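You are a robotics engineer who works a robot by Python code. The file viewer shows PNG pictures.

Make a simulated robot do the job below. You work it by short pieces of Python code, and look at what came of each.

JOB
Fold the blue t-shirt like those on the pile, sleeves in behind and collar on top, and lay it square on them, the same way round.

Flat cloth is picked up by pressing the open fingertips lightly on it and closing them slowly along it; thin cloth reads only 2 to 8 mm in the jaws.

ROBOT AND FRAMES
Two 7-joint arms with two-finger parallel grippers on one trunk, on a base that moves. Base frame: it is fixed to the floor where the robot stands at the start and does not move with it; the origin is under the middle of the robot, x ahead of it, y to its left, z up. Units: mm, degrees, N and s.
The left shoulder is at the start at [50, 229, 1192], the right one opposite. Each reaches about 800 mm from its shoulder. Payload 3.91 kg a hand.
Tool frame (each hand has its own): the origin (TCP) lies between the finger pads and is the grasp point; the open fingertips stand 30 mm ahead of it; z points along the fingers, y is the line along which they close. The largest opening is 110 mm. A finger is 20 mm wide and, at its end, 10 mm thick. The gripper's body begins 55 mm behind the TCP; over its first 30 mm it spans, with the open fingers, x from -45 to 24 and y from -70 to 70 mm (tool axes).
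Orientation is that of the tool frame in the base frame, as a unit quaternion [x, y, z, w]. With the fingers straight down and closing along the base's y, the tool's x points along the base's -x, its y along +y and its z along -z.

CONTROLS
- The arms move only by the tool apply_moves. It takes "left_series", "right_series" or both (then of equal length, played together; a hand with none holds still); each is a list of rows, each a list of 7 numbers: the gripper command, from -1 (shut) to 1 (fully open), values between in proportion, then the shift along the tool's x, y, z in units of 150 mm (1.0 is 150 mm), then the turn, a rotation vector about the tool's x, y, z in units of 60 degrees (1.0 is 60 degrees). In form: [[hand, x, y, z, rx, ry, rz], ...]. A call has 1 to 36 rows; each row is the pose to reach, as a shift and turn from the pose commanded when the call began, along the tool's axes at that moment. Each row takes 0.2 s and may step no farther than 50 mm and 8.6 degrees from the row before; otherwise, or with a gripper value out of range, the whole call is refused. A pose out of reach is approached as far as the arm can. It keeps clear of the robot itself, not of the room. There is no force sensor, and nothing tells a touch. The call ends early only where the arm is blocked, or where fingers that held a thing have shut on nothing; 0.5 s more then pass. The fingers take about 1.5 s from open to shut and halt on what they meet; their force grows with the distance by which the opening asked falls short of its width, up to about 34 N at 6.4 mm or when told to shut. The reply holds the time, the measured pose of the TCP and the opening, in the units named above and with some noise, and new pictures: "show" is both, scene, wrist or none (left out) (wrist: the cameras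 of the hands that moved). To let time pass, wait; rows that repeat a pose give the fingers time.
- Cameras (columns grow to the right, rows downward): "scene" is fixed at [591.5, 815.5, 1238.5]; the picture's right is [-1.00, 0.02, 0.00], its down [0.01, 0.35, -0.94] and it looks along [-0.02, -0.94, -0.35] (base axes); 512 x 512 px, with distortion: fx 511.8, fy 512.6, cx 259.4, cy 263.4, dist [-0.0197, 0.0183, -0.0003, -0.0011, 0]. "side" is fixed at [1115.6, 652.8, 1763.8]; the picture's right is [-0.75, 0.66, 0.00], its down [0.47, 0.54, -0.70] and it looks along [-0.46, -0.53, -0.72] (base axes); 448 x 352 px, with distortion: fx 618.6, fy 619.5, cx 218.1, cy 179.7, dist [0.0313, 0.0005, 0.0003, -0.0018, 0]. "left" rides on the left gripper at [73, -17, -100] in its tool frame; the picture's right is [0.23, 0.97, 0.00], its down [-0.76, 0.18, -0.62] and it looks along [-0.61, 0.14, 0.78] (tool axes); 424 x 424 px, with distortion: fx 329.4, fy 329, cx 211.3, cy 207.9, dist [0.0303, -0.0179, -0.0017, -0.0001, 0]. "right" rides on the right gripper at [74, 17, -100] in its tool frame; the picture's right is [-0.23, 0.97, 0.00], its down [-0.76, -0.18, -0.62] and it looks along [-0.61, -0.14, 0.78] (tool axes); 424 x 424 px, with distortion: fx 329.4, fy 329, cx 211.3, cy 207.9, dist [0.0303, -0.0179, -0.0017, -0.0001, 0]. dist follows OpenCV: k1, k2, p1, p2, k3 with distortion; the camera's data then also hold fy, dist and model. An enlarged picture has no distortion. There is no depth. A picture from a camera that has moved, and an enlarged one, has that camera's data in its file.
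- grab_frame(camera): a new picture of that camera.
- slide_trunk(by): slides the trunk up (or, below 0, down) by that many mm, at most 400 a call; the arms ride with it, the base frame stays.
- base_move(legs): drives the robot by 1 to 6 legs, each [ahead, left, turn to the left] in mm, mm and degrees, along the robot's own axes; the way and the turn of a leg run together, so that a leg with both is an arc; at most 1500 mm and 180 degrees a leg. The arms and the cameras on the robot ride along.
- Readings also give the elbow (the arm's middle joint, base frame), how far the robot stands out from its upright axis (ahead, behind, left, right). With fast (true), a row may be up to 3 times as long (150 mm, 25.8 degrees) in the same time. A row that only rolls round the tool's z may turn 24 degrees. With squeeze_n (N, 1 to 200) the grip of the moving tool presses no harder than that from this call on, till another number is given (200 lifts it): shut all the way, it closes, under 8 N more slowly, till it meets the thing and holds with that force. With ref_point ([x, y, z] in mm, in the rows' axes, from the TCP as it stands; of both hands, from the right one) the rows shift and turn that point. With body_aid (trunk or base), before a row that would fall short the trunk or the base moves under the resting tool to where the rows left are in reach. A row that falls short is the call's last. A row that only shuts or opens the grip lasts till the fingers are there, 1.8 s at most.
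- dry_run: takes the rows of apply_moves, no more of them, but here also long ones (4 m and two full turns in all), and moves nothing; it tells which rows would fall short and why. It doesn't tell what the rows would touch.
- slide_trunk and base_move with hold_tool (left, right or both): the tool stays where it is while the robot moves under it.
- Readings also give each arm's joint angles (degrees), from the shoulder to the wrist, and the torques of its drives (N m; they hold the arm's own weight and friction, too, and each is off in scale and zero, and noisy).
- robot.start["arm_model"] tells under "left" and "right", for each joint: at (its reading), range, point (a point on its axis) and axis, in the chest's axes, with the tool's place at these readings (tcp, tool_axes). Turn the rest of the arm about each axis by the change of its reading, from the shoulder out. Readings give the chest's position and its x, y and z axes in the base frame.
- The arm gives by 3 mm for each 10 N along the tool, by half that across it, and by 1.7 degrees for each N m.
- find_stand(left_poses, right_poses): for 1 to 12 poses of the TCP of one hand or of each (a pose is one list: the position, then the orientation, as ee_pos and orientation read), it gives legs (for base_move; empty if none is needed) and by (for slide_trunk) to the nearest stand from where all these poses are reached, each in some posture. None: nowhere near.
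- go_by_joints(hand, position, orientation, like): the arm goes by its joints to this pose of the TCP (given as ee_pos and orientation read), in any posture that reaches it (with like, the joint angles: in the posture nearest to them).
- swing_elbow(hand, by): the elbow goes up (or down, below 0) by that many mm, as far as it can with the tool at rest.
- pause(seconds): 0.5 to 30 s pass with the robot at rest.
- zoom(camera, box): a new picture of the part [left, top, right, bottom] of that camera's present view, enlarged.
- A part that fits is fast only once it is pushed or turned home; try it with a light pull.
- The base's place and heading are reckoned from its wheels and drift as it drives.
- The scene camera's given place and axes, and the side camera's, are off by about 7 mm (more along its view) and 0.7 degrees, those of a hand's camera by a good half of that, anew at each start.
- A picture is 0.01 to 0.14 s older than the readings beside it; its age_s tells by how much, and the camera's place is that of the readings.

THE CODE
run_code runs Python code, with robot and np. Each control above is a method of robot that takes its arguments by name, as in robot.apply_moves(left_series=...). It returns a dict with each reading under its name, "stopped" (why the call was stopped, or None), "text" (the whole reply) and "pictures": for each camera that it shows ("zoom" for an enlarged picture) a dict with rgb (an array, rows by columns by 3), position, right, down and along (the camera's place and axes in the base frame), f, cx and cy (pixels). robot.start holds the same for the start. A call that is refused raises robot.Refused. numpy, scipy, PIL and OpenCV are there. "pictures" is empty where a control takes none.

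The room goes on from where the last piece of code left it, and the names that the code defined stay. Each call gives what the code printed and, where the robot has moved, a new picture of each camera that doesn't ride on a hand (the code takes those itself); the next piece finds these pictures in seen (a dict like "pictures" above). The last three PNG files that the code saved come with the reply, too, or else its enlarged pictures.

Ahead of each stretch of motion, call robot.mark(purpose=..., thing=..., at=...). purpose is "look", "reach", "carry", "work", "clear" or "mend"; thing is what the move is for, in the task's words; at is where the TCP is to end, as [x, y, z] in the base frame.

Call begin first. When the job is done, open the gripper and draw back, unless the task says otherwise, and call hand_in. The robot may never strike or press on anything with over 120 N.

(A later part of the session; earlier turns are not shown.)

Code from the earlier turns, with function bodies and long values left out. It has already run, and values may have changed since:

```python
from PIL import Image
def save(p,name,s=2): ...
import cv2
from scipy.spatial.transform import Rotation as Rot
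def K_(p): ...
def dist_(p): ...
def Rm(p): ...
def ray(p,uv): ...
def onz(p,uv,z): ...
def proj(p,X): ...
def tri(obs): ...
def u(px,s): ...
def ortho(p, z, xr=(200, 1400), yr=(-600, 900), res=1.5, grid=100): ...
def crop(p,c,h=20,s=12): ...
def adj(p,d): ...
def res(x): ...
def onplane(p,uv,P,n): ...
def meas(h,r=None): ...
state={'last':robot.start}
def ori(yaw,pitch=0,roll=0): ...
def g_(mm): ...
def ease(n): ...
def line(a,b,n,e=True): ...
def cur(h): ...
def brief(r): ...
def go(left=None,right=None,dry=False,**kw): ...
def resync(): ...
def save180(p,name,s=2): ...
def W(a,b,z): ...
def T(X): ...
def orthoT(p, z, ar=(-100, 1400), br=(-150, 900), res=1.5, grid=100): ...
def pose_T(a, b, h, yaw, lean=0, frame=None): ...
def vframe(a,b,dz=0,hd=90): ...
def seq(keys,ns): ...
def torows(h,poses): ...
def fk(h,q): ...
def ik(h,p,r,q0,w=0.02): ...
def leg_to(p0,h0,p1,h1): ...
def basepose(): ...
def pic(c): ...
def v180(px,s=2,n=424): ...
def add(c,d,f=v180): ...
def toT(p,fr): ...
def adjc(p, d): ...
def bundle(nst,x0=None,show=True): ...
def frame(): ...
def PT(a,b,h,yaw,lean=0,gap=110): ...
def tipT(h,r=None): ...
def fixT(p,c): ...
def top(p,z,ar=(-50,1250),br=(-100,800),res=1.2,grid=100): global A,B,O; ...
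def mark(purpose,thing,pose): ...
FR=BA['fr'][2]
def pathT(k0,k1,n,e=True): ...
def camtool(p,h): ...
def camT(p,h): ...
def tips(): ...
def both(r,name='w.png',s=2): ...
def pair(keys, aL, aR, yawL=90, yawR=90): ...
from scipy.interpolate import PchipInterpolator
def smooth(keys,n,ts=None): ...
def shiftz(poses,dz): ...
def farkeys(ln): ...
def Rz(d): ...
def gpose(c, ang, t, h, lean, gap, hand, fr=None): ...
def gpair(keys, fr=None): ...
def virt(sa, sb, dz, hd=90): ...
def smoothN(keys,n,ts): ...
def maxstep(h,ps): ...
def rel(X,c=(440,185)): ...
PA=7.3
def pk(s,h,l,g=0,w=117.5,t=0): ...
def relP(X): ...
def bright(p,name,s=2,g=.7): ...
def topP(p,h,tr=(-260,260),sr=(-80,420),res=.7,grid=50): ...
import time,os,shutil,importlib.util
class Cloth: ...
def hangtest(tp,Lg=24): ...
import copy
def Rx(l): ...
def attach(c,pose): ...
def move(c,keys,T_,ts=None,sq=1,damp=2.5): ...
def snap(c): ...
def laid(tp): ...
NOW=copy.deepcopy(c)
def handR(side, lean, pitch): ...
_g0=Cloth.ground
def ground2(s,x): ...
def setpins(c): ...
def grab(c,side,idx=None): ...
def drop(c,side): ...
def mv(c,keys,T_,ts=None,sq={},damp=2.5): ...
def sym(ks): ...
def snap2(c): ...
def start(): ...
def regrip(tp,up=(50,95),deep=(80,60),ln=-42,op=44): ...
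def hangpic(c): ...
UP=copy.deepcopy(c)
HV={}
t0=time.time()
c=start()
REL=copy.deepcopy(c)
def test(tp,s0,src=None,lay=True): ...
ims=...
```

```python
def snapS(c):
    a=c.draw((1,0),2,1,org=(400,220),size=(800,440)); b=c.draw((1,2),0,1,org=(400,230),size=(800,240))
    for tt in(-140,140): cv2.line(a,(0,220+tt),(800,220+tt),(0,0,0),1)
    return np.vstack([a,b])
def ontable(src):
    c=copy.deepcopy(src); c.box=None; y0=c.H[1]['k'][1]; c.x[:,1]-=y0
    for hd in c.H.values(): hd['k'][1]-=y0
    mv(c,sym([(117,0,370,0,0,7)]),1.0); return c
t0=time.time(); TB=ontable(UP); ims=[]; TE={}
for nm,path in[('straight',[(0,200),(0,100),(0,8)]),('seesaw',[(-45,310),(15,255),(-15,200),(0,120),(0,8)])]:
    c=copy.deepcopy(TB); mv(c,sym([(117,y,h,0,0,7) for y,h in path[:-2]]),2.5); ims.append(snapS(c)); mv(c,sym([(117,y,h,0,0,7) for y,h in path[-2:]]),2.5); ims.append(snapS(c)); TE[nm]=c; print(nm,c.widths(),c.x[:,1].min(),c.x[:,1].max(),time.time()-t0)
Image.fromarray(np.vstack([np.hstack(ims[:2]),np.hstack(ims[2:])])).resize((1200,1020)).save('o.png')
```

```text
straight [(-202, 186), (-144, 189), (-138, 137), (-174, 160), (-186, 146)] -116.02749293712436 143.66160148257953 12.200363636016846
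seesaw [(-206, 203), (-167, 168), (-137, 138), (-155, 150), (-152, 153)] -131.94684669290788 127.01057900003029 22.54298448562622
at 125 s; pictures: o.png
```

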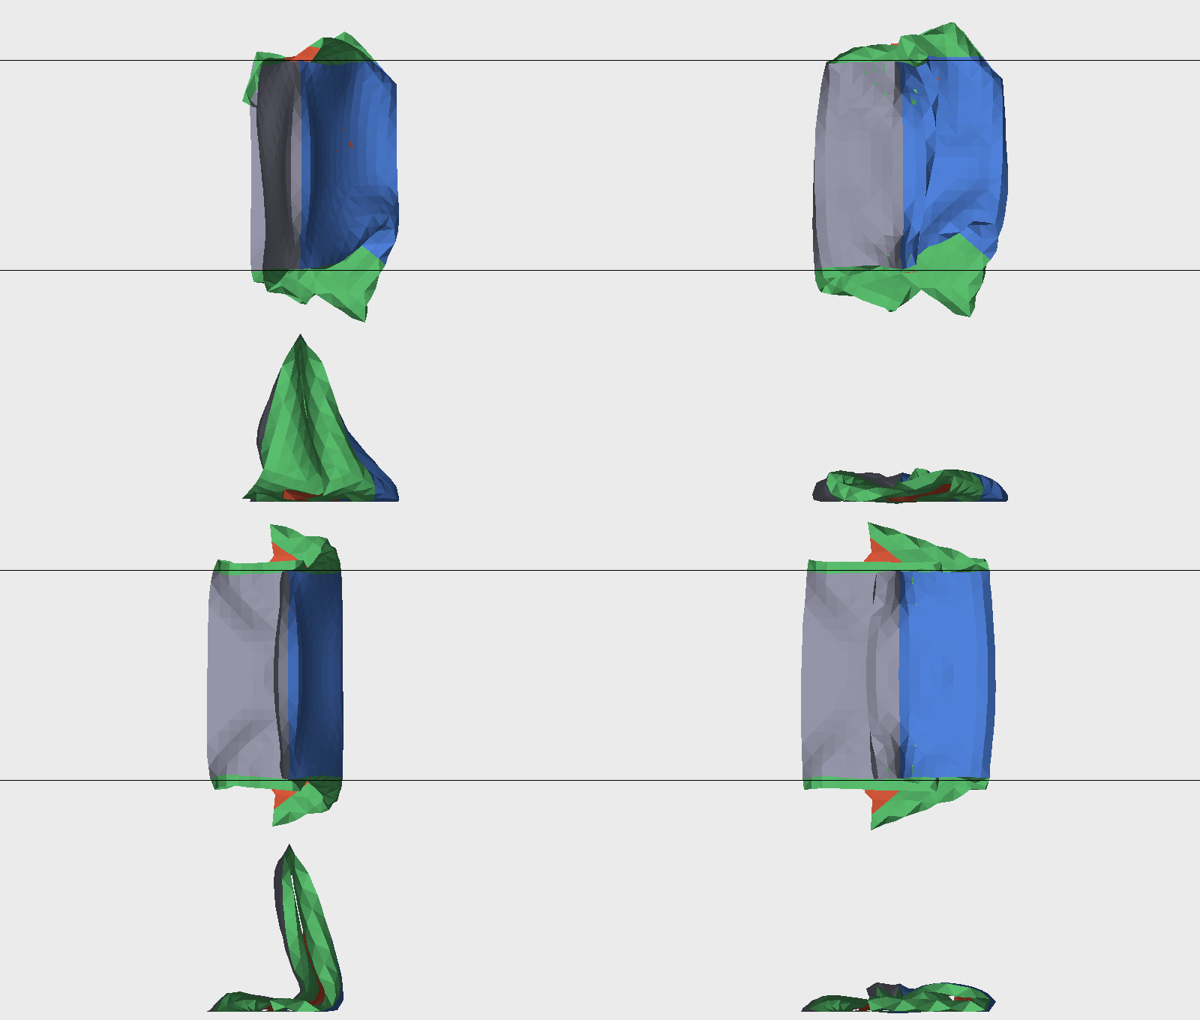

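```python
def near(c,u0,v0,rad=13): 
    d=np.hypot(c.uv[:,0]-u0,c.uv[:,1]-v0); return np.where(d<max(rad,d.min()+1))[0]
def drag(c,groups,paths,T_,ts=None):
    c.H={}; c.pin=np.concatenate(groups); P0=[c.x[g].copy() for g in groups]
    F=[PchipInterpolator(ts if ts is not None else np.linspace(0,1,len(p)+1),np.vstack([q.mean(0),p])) for p,q in zip(paths,P0)]
    def pp(t):
        e=t*t*(3-2*t)*.6+.4*t; return np.vstack([q-q.mean(0)+f(e) for q,f in zip(P0,F)])
    c.run(T_,pp)
def free(c,T_=.8): c.pin=np.zeros(0,int); c.run(T_,None)
def snap3(c): return np.vstack([c.draw((0,1),2,1,org=(240,430),size=(480,470)),c.draw((0,2),1,1,org=(240,350),size=(480,360))])
t0=time.time(); ims=[]
c=copy.deepcopy(REL); G=[near(c,-342,-100),near(c,-342,100)]
drag(c,G,[[(sd*100,290,130),(sd*100,170,270),(sd*100,40,370)] for sd in(-1,1)],2.5); ims.append(snap3(c))
drag(c,G,[[(sd*100,170,250),(sd*100,290,110),(sd*100,338,55)] for sd in(-1,1)],3); free(c); ims.append(snap3(c)); print('collar',c.widths(),time.time()-t0)
c=copy.deepcopy(REL); G=[near(c,-325,130),np.where((abs(c.x[:,0]-120)<14)&(abs(c.uv[:,0])<20))[0]]
drag(c,G,[[(90,325,140),(0,320,230),(-90,315,290)],[(80,10,140),(-5,10,225),(-90,10,280)]],2.5); ims.append(snap3(c))
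drag(c,G,[[(0,320,200),(90,325,95),(130,325,55)],[(-5,10,195),(80,10,95),(120,5,55)]],3); free(c); ims.append(snap3(c)); print('page',c.widths(),time.time()-t0)
Image.fromarray(np.hstack(ims)).resize((1440,622)).save('o.png')
```

```text
collar [(-192, 194), (-209, 219), (-240, 239), (-234, 236), (-232, 233)] 14.609694004058838
page [(-232, 127), (-223, 131), (-205, 128), (-206, 10), (-189, 115)] 29.341598749160767
at 125 s; pictures: o.png
```

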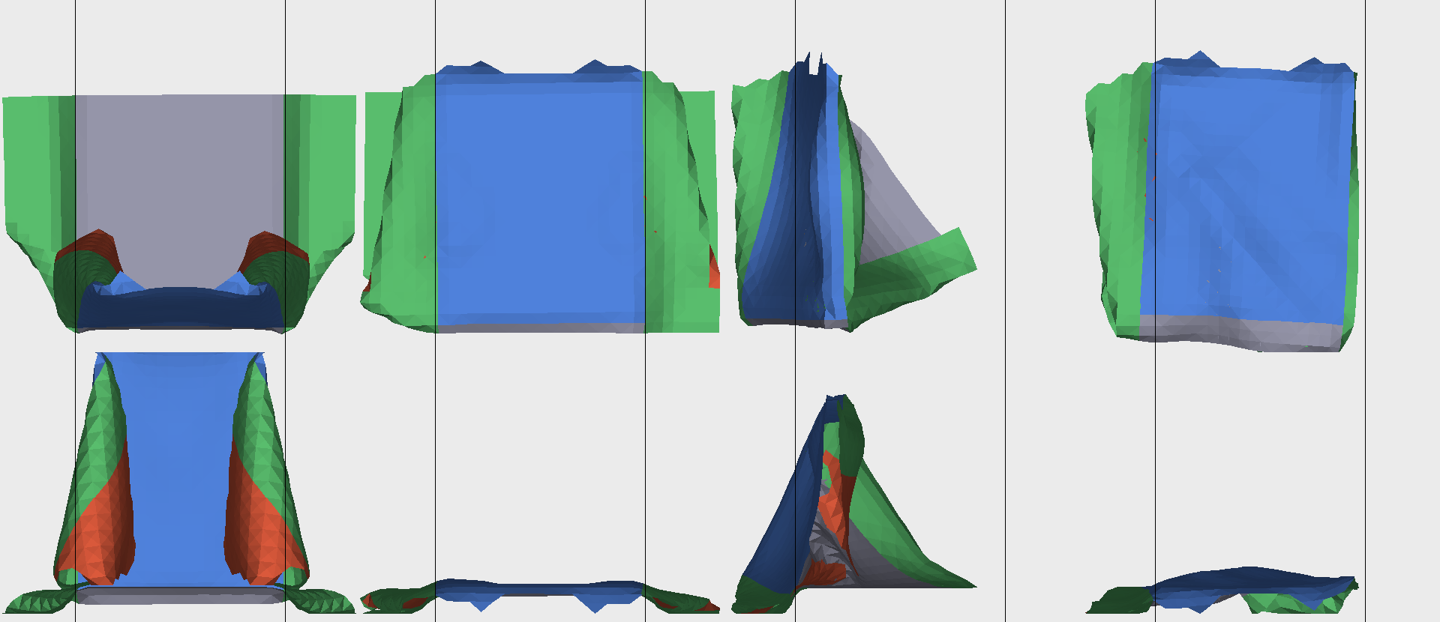

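```python
t0=time.time()
c=copy.deepcopy(UP); c.box=None
mv(c,sym([(117,320,345,-30,0,7),(117,280,290,-30,0,7),(117,150,160,-30,0,7),(117,45,50,-30,0,7),(117,0,18,-30,0,7)]),4.5,[0,.1,.22,.58,.88,1]); c.H={}; free(c); PT0=copy.deepcopy(c); print(c.widths(),time.time()-t0)
def endgrip(tp,src,top=400):
    c=copy.deepcopy(src); se=c.x[(c.uv[:,0]>315)&(abs(c.uv[:,1])<100),1].mean()
    G=[np.where((abs(c.x[:,0]-sd*tp)<12)&(abs(c.x[:,1]-(se-4))<13))[0] for sd in(-1,1)]; print('grip',round(se),c.uv[G[1]].round().astype(int).tolist())
    c.H={sd:dict(side=sd,k=np.array([sd*tp,se-4,8,90,0,8.]),idx=None) for sd in(-1,1)}
    for sd,g in zip((-1,1),G): grab(c,sd,g)
    mv(c,sym([(tp,se-50,90,50,0,8),(tp,130,240,15,0,8),(tp,0,top,0,0,8)]),3,sq={1:.7,-1:.7}); mv(c,{},1.); c.se=se; return c
def endlay(c,tp):
    c=copy.deepcopy(c); c.box=True; L_=c.H[1]['k'][2]-c.x[:,2].min()
    mv(c,sym([(tp,5,L_+40,0,0,8),(tp,60,L_-20,15,0,8),(tp,180,L_-140,40,0,8),(tp,280,90,70,0,8),(tp,L_-6,52,90,0,8)]),4.5,[0,.08,.25,.58,.87,1]); c.H={}; free(c); return c
ims=[snap(PT0)]
c=endgrip(85,PT0); print('hang',c.widths()); ims.append(np.vstack([c.draw((0,2),1,-1,org=(240,460),size=(480,470)),c.draw((0,1),2,1,org=(240,130),size=(480,260))]))
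c=endlay(c,85); print('laid',c.widths(),time.time()-t0); ims.append(snap(c))
Image.fromarray(np.hstack(ims)).resize((1152,584)).save('o.png')
```

```text
[(-194, 198), (-174, 175), (-138, 140), (-152, 152), (-153, 153)] 11.320272445678711
grip 257 [[-276, 77], [-276, 92], [-230, 291], [-230, 307], [276, 77], [276, 92], [276, 215], [276, 230], [291, 77], [291, 92], [291, 215], [291, 230], [322, 77], [322, 92], [337, 77], [337, 92]]
hang [(-186, 186), (-168, 169), (-133, 138), (-142, 142), (-144, 145)]
laid [(-179, 186), (-173, 175), (-138, 139), (-148, 146), (-149, 148)] 32.52395439147949
at 125 s; pictures: o.png
```

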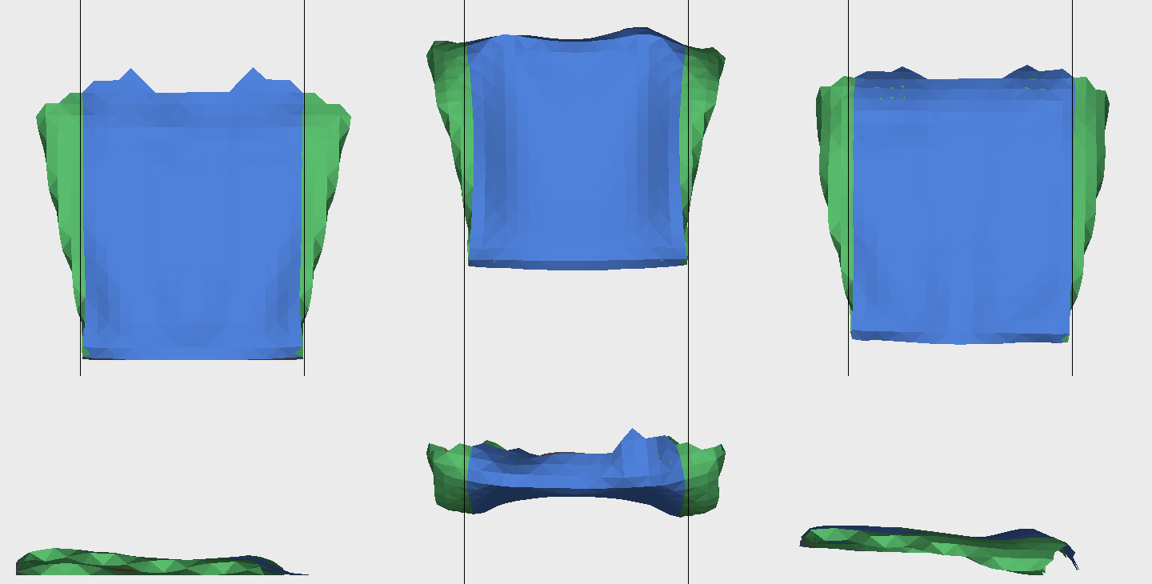

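```python
t0=time.time()
c=copy.deepcopy(UP); c.box=None; c.x[:,1]+=200
for hd in c.H.values(): hd['k'][1]+=200
mv(c,sym([(117,500,335,-30,0,7),(117,400,280,-30,0,7),(117,200,140,-30,0,7),(117,60,40,-30,0,7),(117,0,18,-30,0,7)]),4.5,[0,.1,.28,.62,.88,1]); c.H={}; free(c); PT1=copy.deepcopy(c); print(c.widths(),time.time()-t0)
ims=[snap(PT1)]
for tp in(85,):
    c=endgrip(tp,PT1); EH=copy.deepcopy(c); print('hang',c.widths()); ims.append(np.vstack([c.draw((0,2),1,-1,org=(240,460),size=(480,470)),c.draw((0,1),2,1,org=(240,130),size=(480,260))]))
    c=endlay(c,tp); print('laid',c.widths(),time.time()-t0); ims.append(snap(c))
Image.fromarray(np.hstack(ims)).resize((1152,584)).save('o.png')
```

```text
[(-204, 197), (-178, 173), (-138, 137), (-165, 163), (-174, 169)] 12.939117431640625
grip 305 [[-337, 77], [-337, 92], [-322, 77], [-322, 92], [322, 77], [322, 92], [337, 77], [337, 92]]
hang [(-130, 118), (-153, 150), (-149, 150), (-144, 148), (-157, 148)]
laid [(-180, 138), (-213, 176), (-172, 151), (-159, 150), (-169, 151)] 35.89562249183655
at 125 s; pictures: o.png
```

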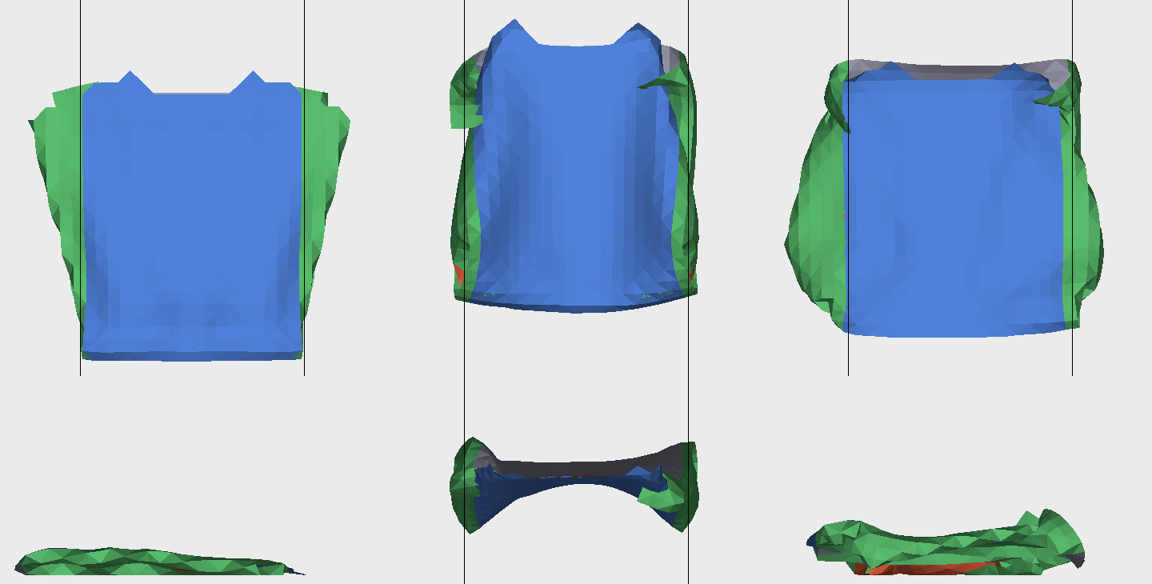

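```python
def drivepins(c,keys,T_,ts=None,k0=None):
    # keys: (halfwidth,s,h,lean,pitch,yaw)
    F=PchipInterpolator(ts if ts is not None else np.linspace(0,1,len(keys)+1),np.vstack([c.kk,keys]))
    def pp(t):
        k=F(t*t*(3-2*t)*.6+.4*t)
        return np.vstack([hd['loc']@(Rz(sd*k[5]).as_matrix()@handR(sd,k[3],k[4])).T+[sd*k[0],k[1],k[2]] for sd,hd in c.H.items()])
    c.run(T_,pp); c.kk=np.array(keys[-1],float)
t0=time.time(); ims=[]
for tp,yw in[(60,-55),(45,-80)]:
    c=copy.deepcopy(UP); c.kk=np.array([117,330,394,-30,0,0.])
    drivepins(c,[(110,380,400,0,0,yw*.6),(tp,400,405,0,0,yw)],2); drivepins(c,[c.kk],.8); print('hang',c.widths()); ims.append(hangpic(c))
    drivepins(c,[(tp,360,335,0,0,yw),(tp,200,190,-10,0,yw*.8),(tp+15,100,100,-20,0,yw*.5),(105,40,62,-30,0,0),(119,16,55,-30,0,0)],5,[0,.12,.45,.68,.88,1]); c.H={}; free(c); print('laid',c.widths(),time.time()-t0); ims.append(snap(c))
Image.fromarray(np.hstack(ims)).resize((1440,548)).save('o.png')
```

```text
hang [(-132, 132), (-112, 113), (-87, 88), (-72, 72), (-79, 80)]
laid [(-181, 168), (-166, 161), (-136, 137), (-134, 153), (-109, 95)] 20.126792669296265
hang [(-103, 104), (-88, 90), (-68, 69), (-49, 49), (-56, 56)]
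laid [(-190, 180), (-170, 175), (-139, 140), (-150, 152), (-88, 93)] 40.401490449905396
at 125 s; pictures: o.png
```

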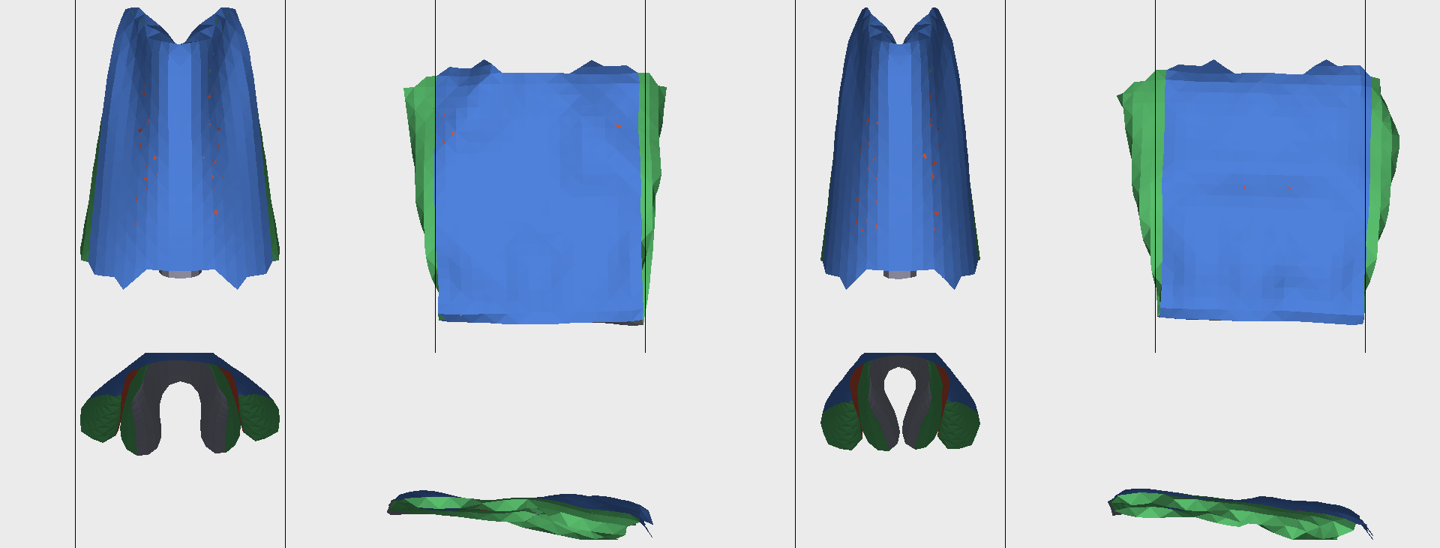

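```python
def cone(c,sd,uv0,topP_,end,T_=2.2):
    G=[near(c,uv0[0],sd*uv0[1])]; p0=c.x[G[0]].mean(0); tp=np.array(topP_,float)*[sd,1,1]; e=np.array(end,float)*[sd,1,1]
    mid=(p0+tp)/2+[sd*15,12,22]
    drag(c,G,[[mid,tp]],T_); c.run(.4,lambda t:c.x[c.pin]); a=snap3(c)
    drag(c,G,[[(tp+e)/2+[0,0,-8],e]],T_+.5); free(c,.5); return a
t0=time.time(); ims=[]
c=copy.deepcopy(PT1); print(c.x[near(c,-325,130)].mean(0))
for sd in(1,-1):
    a=cone(c,sd,(-325,130),(-50,230,225),(134,312,22)); print(c.widths(),time.time()-t0); ims+=[a,snap3(c)]
CT1=c
Image.fromarray(np.hstack(ims)).resize((1440,622)).save('o.png')
```

```text
[129.75917183 296.39988661  11.84791038]
[(-214, 161), (-182, 145), (-141, 134), (-167, 163), (-168, 185)] 14.518885374069214
[(-176, 181), (-165, 162), (-150, 137), (-162, 171), (-161, 193)] 30.3995623588562
at 125 s; pictures: o.png
```

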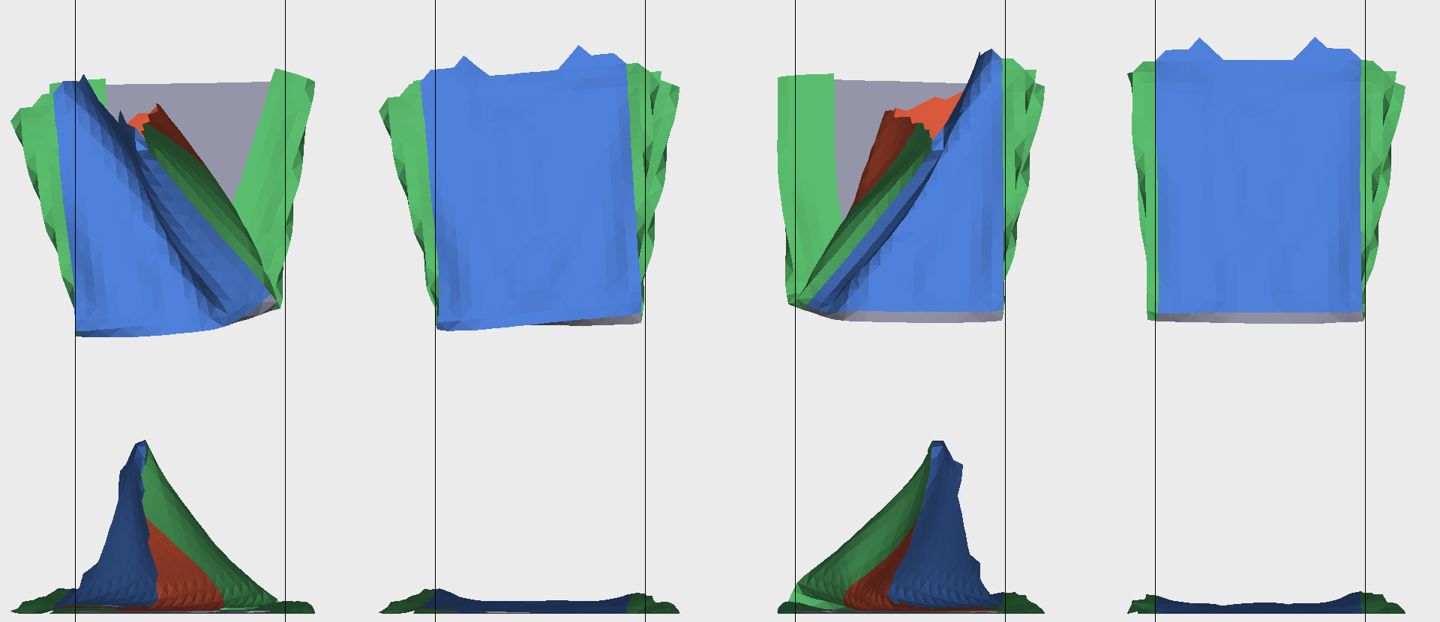

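```python
def pitched(pose,deg):
    p,rr,g=pose; tip=p+30*rr.apply([0,0,1]); r2=rr*Rot.from_euler('y',deg,degrees=True); return (tip-30*r2.apply([0,0,1]),r2,g)
ks=smoothN([pk(16,53,-30),pk(50,95,-31),pk(135,185,-34)],10,[0,.3,1])
lp,rp=gpair(ks); w=ease(10)
rp=[pitched(p,11*t) for p,t in zip(rp,w)]; lp=[pitched(p,-4*t) for p,t in zip(lp,w)]
print(Rz(-PA-FR[1]).apply(rp[-1][1].apply([0,0,1])))
d=go(lp,rp,dry=True)
if 'every row is in reach' in d['text']:
    robot.mark(purpose='mend',thing='blue t-shirt (shoulders spread over the pile)',at=[round(float(v),1) for v in rp[-1][0]])
    r=go(lp,rp,show='wrist'); tips(); both(r)
    L9,R9=r['pictures']['left'],r['pictures']['right']
    Image.fromarray(np.hstack([topP(camT(L9,'left'),40,res=.8),topP(camT(R9,'right'),40,res=.8)])).save('o.png')
```

```text
[ 0.190809    0.54891895 -0.81380582]
every row is in reach
t 127.0 stopped None base [1638.2, -379.9, 110.8] chest [1642.5, -380.3, 1237.5]
  left [1398.2, 31.1, 962.1] cmd [1398.4   30.2  961.8] gap 6.6 elbow [1200.1, -191.0, 1195.0] q [82.6, 25.5, -104.4, 110.6, -136.4, 84.6, 11.3] tau [12.76, 1.02, 7.49, 1.99, -0.71, 0.29, 0.13]
  right [1599.0, 136.3, 966.1] cmd [1599.   137.   965.9] gap 6.8 elbow [1916.0, 21.0, 1110.0] q [59.7, 36.9, -76.6, 111.8, -149.6, 89.1, 156.9] tau [12.14, 2.1, 6.76, 2.82, -0.74, -0.17, 0.15]
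[]
tips [870.5 210.  187.3] [1103.2  238.2  191.7]
at 127 s; pictures: scene, side, w.png, o.png
```

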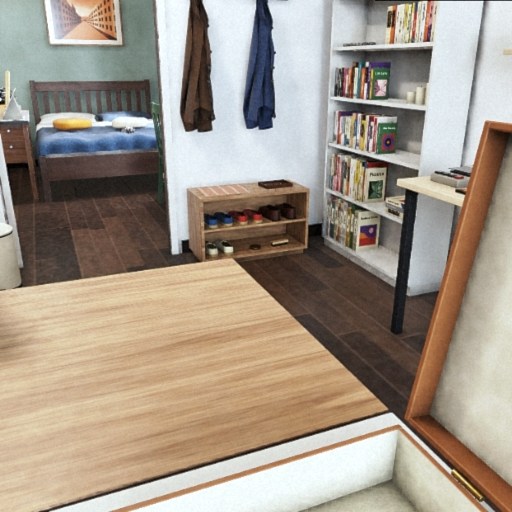

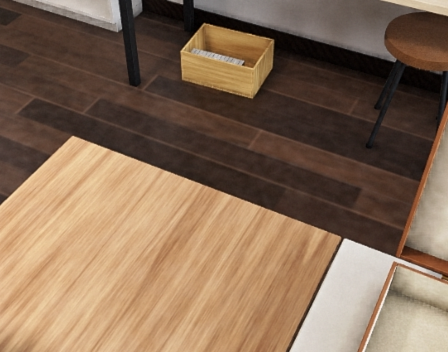

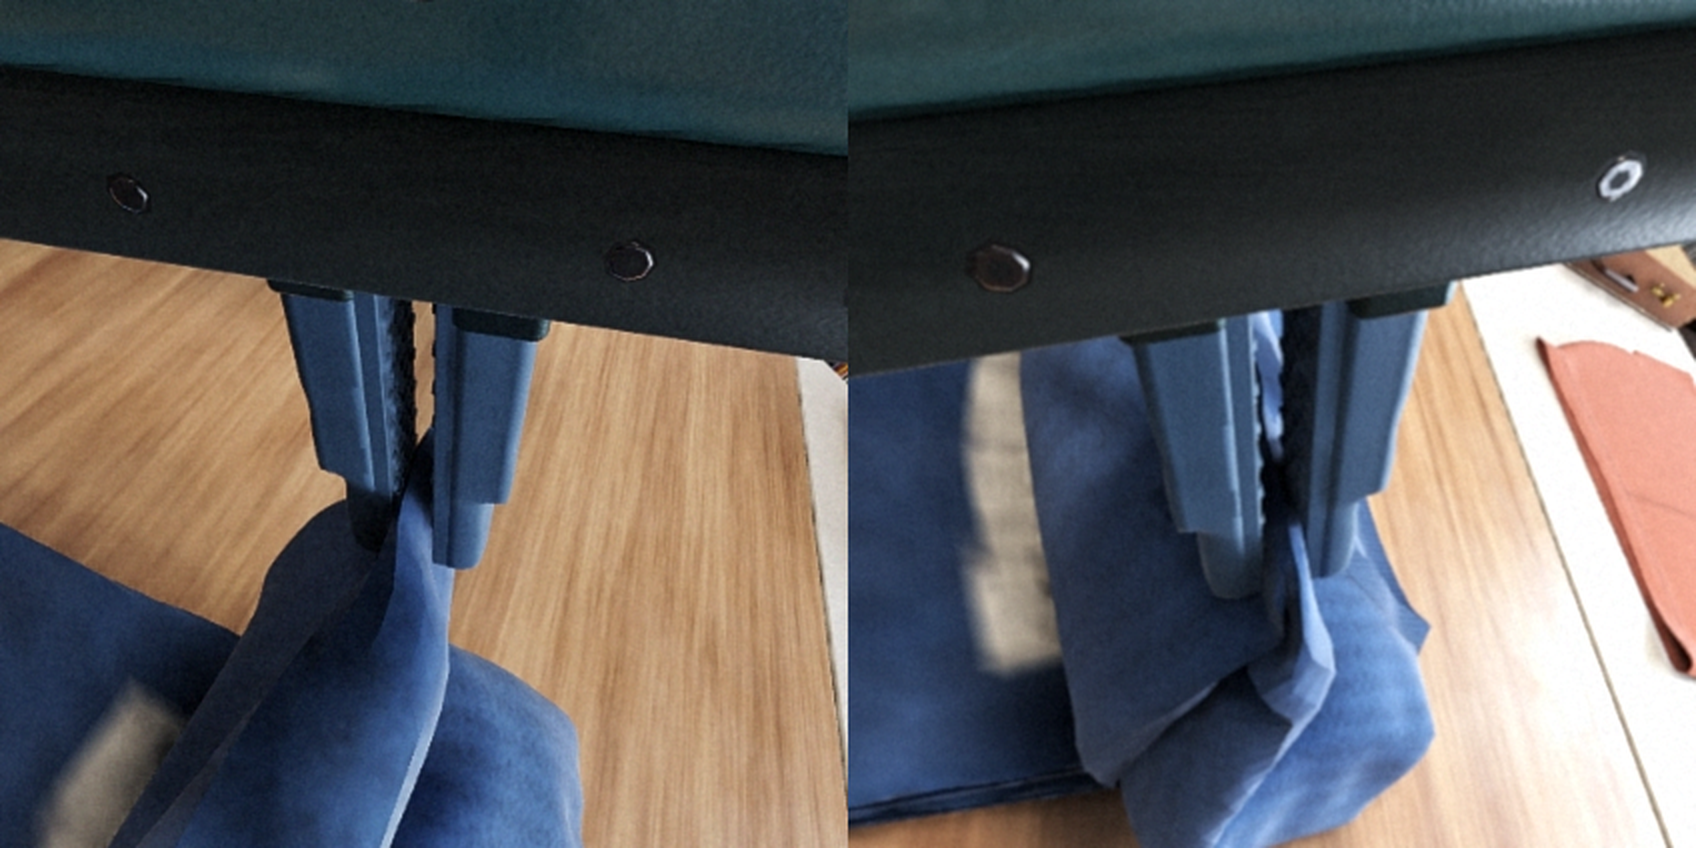

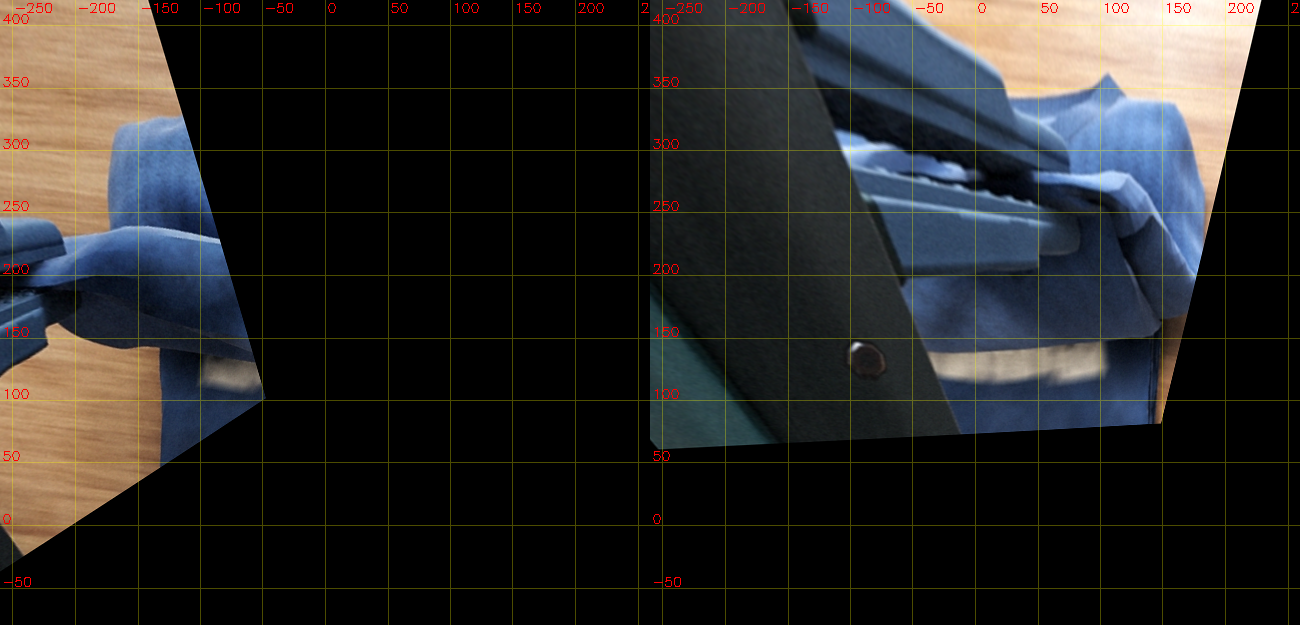

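```python
def strip(Lg=27,w_sh=138,w_hem=138):
    c=Cloth(Lg); u_,v_=c.uv.T; av=abs(v_); w=w_hem+(w_sh-w_hem)*(335-u_)/665; fl=av>w+1
    t=np.where(fl,np.sign(v_)*(2*w-av),v_); z=np.where(fl,np.where(v_>0,8.,3),15)
    z=np.where(fl&(av<w+16),9,z)
    c.x=np.c_[t,-u_,z].astype(float); c.run(.8,None,damp=8); return c
def midpinch(c,tp):
    c=copy.deepcopy(c); G=[np.where((abs(c.x[:,0]-sd*tp)<11.5)&(abs(c.uv[:,0])<35))[0] for sd in(-1,1)]; c.pin=np.concatenate(G)
    P0=c.x[c.pin].copy(); u_=c.uv[c.pin,0]; lay=np.where(abs(c.uv[c.pin,1])>140,0,1.)
    P1=np.c_[P0[:,0],-np.sign(u_)*(2.2+4.2*lay),np.clip(33-abs(u_),2,None)-(1-lay)*4+3*lay*(abs(u_)>25)]
    c.run(.8,lambda t:P0+(P1-P0)*[t,t,np.sqrt(t)],damp=5)
    c.H={sd:dict(side=sd,k=np.array([sd*tp,0,3,0,0,8.]),idx=None) for sd in(-1,1)}
    for sd,g in zip((-1,1),G): grab(c,sd,g)
    mv(c,sym([(tp,0,200,0,0,8),(tp,0,400,0,0,8)]),3); mv(c,{},.8); return c
def layon(c,tp,path,ts,T_=4.5):
    c=copy.deepcopy(c); c.box=True; dy=path[0][0]; c.x[:,1]+=dy
    for hd in c.H.values(): hd['k'][1]+=dy
    mv(c,sym([(tp,s_,h,l,0,8) for s_,h,l in path[1:]]),T_,ts); c.H={}; free(c,.6); return c
def endinfo(c): return dict(hem=int(c.x[(c.uv[:,0]>325)&(abs(c.uv[:,1])<100),1].mean()),fold=int(c.x[:,1].min()),tip=int(c.x[:,1].max()),top=int(c.x[:,2].max()))
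t0=time.time(); ST=strip(); print(ST.widths()); ims=[]; MP={}
pathA=[(390,),(365,345,-35),(200,190,-32),(60,76,-30),(16,55,-30)]; tsA=[0,.12,.52,.89,1]
for tp in(46,61):
    MP[tp]=c=midpinch(ST,tp); print(tp,'hang',c.widths()); ims.append(np.vstack([c.draw((0,2),1,1,org=(240,450),size=(480,470)),c.draw((0,1),2,-1,org=(240,130),size=(480,260))]))
    c=layon(c,tp,pathA,tsA); print('  laid',c.widths(),endinfo(c),time.time()-t0); ims.append(snap(c))
Image.fromarray(np.hstack(ims)).resize((1440,548)).save('o.png')
```

```text
[(-137, 136), (-137, 136), (-137, 136), (-136, 136), (-136, 136)]
46 hang [(-129, 126), (-128, 125), (-134, 134), (-111, 112), (-94, 98)]
  laid [(-155, 145), (-146, 140), (-137, 136), (-127, 131), (-115, 121)] {'hem': 319, 'fold': -12, 'tip': 353, 'top': 65} 27.164443969726562
61 hang [(-140, 139), (-133, 132), (-135, 134), (-121, 121), (-111, 112)]
  laid [(-155, 149), (-148, 144), (-138, 136), (-136, 138), (-136, 138)] {'hem': 322, 'fold': -15, 'tip': 345, 'top': 58} 52.0848548412323
at 127 s; pictures: o.png
```

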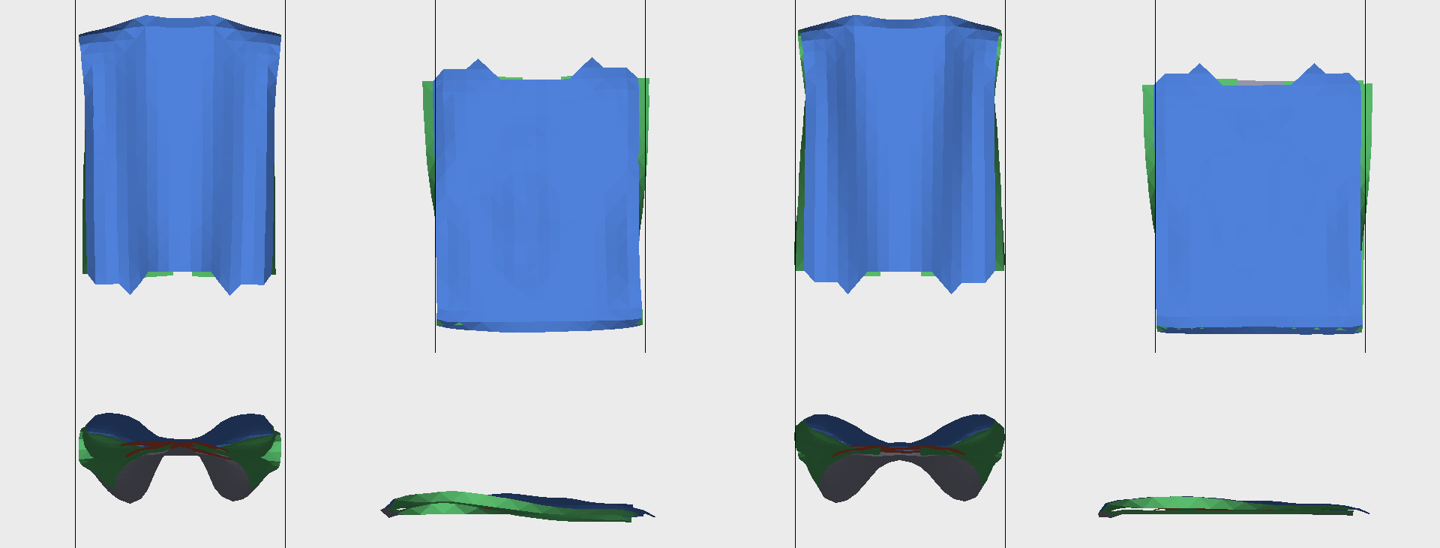

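```python
t0=time.time()
c=copy.deepcopy(PT1); G=[]
for sd in(-1,1):
    m=(c.uv[:,0]<-150)&(sd*c.x[:,0]>0); te=(sd*c.x[m&(abs(c.x[:,1]-255)<20),0]).max()
    G.append(np.where(m&(abs(sd*c.x[:,0]-(te-16))<12)&(abs(c.x[:,1]-255)<14))[0]); print(te,c.uv[G[-1]].round().astype(int).tolist())
w=[c.x[g,0].mean() for g in G]
drag(c,G,[[(t_,130,170),(t_,0,330),(t_,0,640)] for t_ in w],4); c.run(1.,lambda t:c.x[c.pin]); WH=copy.deepcopy(c)
a=np.vstack([c.draw((0,2),1,1,org=(400,660),size=(800,680))])
drag(c,G,[[(t_,60,560),(t_,340,290),(t_,600,40),(t_,630,15)] for t_ in w],6,[0,.12,.55,.93,1]); free(c); c.x[:,1]-=330; OPEN=c
print(c.widths(),time.time()-t0)
b=snapS(c); cc=c.draw((1,0),2,-1,org=(400,340),size=(800,680))
Image.fromarray(np.hstack([a,b,cc])).resize((1500,425)).save('o.png')
```

```text
197.09937312396588 [[-291, -184], [-276, -230], [-276, -215], [-276, -184], [-261, -230]]
195.96557282752772 [[-291, 184], [-276, 184], [-276, 199], [-276, 215], [-261, 215]]
[(-226, 213), (-240, 240), (-244, 245), (-245, 244), (-246, 244)] 18.32697343826294
at 127 s; pictures: o.png
```

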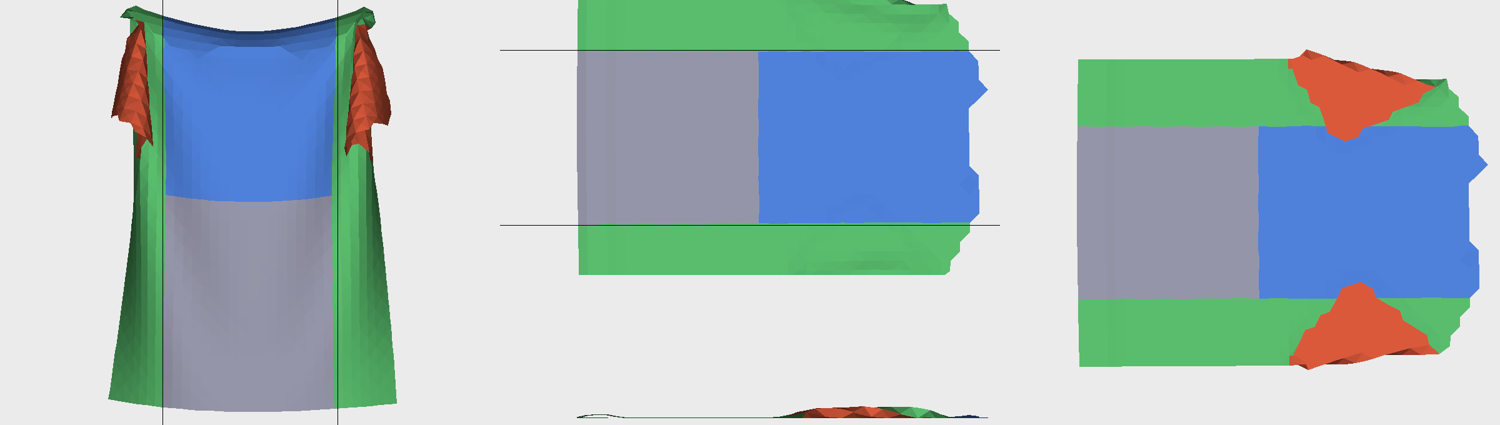

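```python
def tk(a,b,h,l,g=0,w=117.5,ang=0): return (a,b,ang,w,h,l,g)
liftk=smoothN([pk(135,185,-34),pk(175,290,-30),(985,290,0,117.5,402,-25,0)],11,[0,.48,1])
lp,rp=gpair(liftk); w=1-ease(11)
lpL=[pitched(p,-4*t) for p,t in zip(lp,w)]; rpL=[pitched(p,11*t) for p,t in zip(rp,w)]
def layT(a,le): return smoothN([tk(a,470,352,-42),tk(a,400,282,-36),tk(a,210,135,-22),tk(a,80,40,le),tk(a,45,20,le)],24,[0,.17,.6,.91,1])
for sa,sb,le in[(570,-268,-15),(560,-268,-10),(560,-280,-15)]:
    l2,r2=gpair([tk(590,380,390,-35)]+list(layT(590,le)[::2])+[tk(590,45,20,le),tk(590,35,60,le,36),tk(590,120,200,0,60)],virt(sa,sb,0))
    print(sa,sb,le); go(lpL[3::4]+l2,rpL[3::4]+r2,dry=True)
```

```text
570 -268 -15
every row is in reach
560 -268 -10
every row is in reach
560 -280 -15
every row is in reach
at 128 s; pictures: scene, side
```

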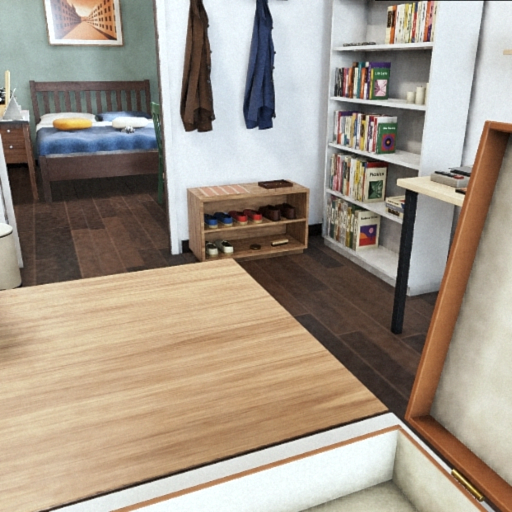

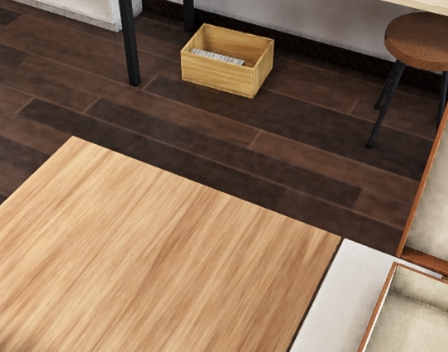

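```python
def mend(thing,pose): robot.mark(purpose='mend',thing=thing,at=[round(float(v),1) for v in pose[0]])
mend('blue t-shirt (back to the table to fold it afresh)',gpair([tk(590,45,20,-15)])[1][0])
r=go(lpL,rpL,show='wrist'); tips(); P1_=r['pictures']
if r['stopped'] is None:
    r=robot.base_move(legs=[[10,385,0]]); state['last']=r; resync(); brief(r); tips()
    def where(): p,h0=basepose(); print('robot in table frame',Rz(-FR[1]).apply(p-frame()[0]).round(),round(h0-FR[1],1))
    where(); both(P1_,'w0.png',1); P={h:pic(h) for h in('left','right')}; both(P,'w.png',1)
```

```text
t 130.2 stopped None base [1638.2, -379.9, 110.8] chest [1642.5, -380.2, 1238.2]
  left [1363.0, 107.7, 1181.4] cmd [1362.   107.  1181.2] gap 6.6 elbow [1202.1, -193.0, 1296.0] q [101.2, 25.5, -84.5, 89.0, -102.3, 89.2, -27.4] tau [14.06, 1.34, 8.29, 0.02, -0.54, -0.32, 0.04]
  right [1582.8, 190.2, 1185.6] cmd [1581.9  189.9 1185.7] gap 6.8 elbow [1871.0, 57.1, 1214.9] q [83.1, 30.0, -58.1, 93.6, -117.3, 104.5, 142.6] tau [15.22, 1.68, 6.53, 1.06, -0.45, -0.34, 0.17]
[]
tips [868.7 290.3 404.2] [1103.3  290.   408.4]
t 134.7 stopped None base [1268.5, -508.6, 110.5] chest [1270.0, -510.5, 1238.3]
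  left [996.0, -20.0, 1181.3] cmd [ 996.   -20.  1181.3] gap 6.6 elbow [831.1, -319.1, 1296.1] q [101.2, 25.7, -84.5, 89.2, -102.3, 89.2, -27.4] tau [14.79, 0.35, 7.91, -0.32, -0.48, -0.21, 0.05]
  right [1216.7, 60.4, 1185.5] cmd [1216.7   60.4 1185.5] gap 6.8 elbow [1503.1, -76.1, 1214.9] q [83.1, 29.9, -58.2, 93.6, -117.3, 104.5, 142.7] tau [15.33, 1.38, 6.73, 0.93, -0.42, -0.34, 0.18]
tips [480.3 300.3 404.1] [715.1 297.7 408.3]
robot in table frame [ 563. -266.    0.] 89.8
at 136 s; pictures: scene, side, w0.png, w.png
```

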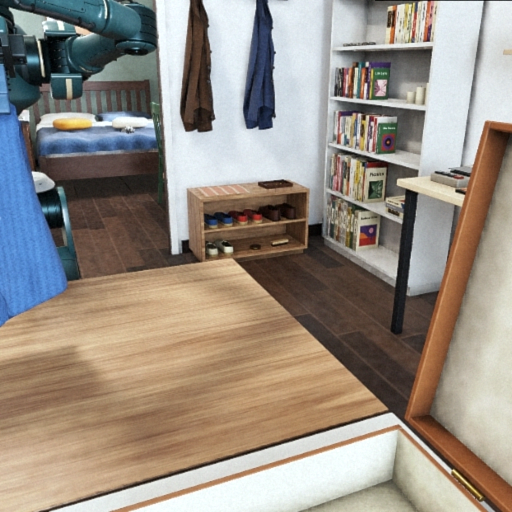

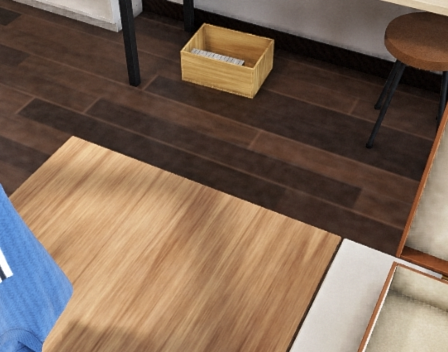

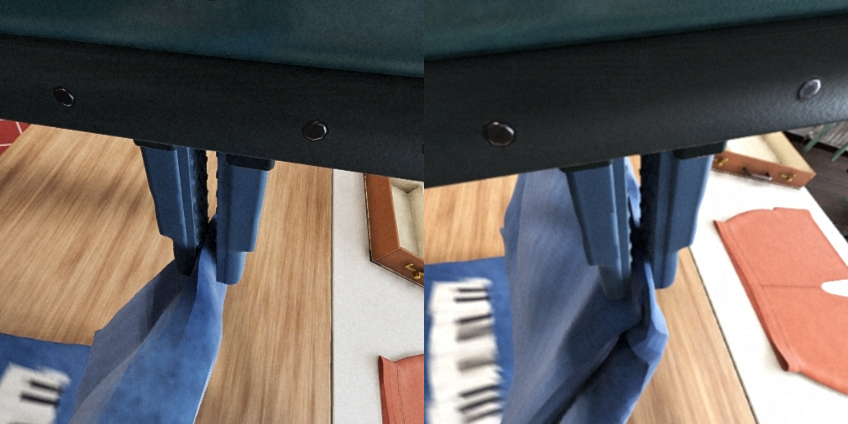

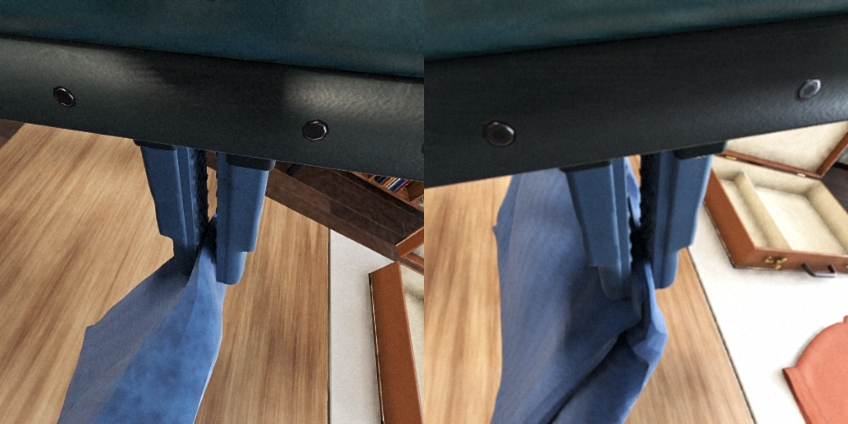

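```python
k1=smoothN([tk(597,299,402,-25),tk(592,420,385,-38),tk(590,470,358,-42)],9,[0,.65,1])
k2=smoothN([tk(590,470,358,-42),tk(590,400,282,-36),tk(590,230,150,-24)],14,[0,.33,1])
lp,rp=gpair(list(k1)+list(k2)); print(maxstep('left',lp)); d=go(lp,rp,dry=True)
if 'every row is in reach' in d['text']:
    r=go(lp,rp,show='wrist'); tips(); both(r)
    LA,RA=r['pictures']['left'],r['pictures']['right']
    zs=robot.zoom(camera='scene',box=[0,230,170,400])['pictures']['zoom']; save(zs,'z1.png',2)
```

```text
(np.float64(28.6), np.float64(2.7))
every row is in reach
t 140.5 stopped None base [1268.3, -508.7, 110.5] chest [1270.0, -510.5, 1238.6]
  left [1012.9, -88.5, 929.7] cmd [1013.4  -88.1  929.4] gap 6.5 elbow [811.0, -342.0, 1170.9] q [76.5, 31.1, -98.8, 104.4, -129.8, 73.5, -7.8] tau [12.82, 0.48, 7.26, 1.9, -0.37, -0.03, 0.05]
  right [1233.4, -5.0, 933.4] cmd [1233.3   -5.2  933.9] gap 6.8 elbow [1557.1, -124.0, 1094.2] q [54.2, 37.6, -70.6, 107.5, -138.9, 83.7, 153.8] tau [12.16, 2.21, 6.5, 2.49, -0.41, -0.27, 0.13]
[]
tips [471.8 229.8 152.3] [707.7 230.  156. ]
at 141 s; pictures: scene, side, w.png, z1.png
```

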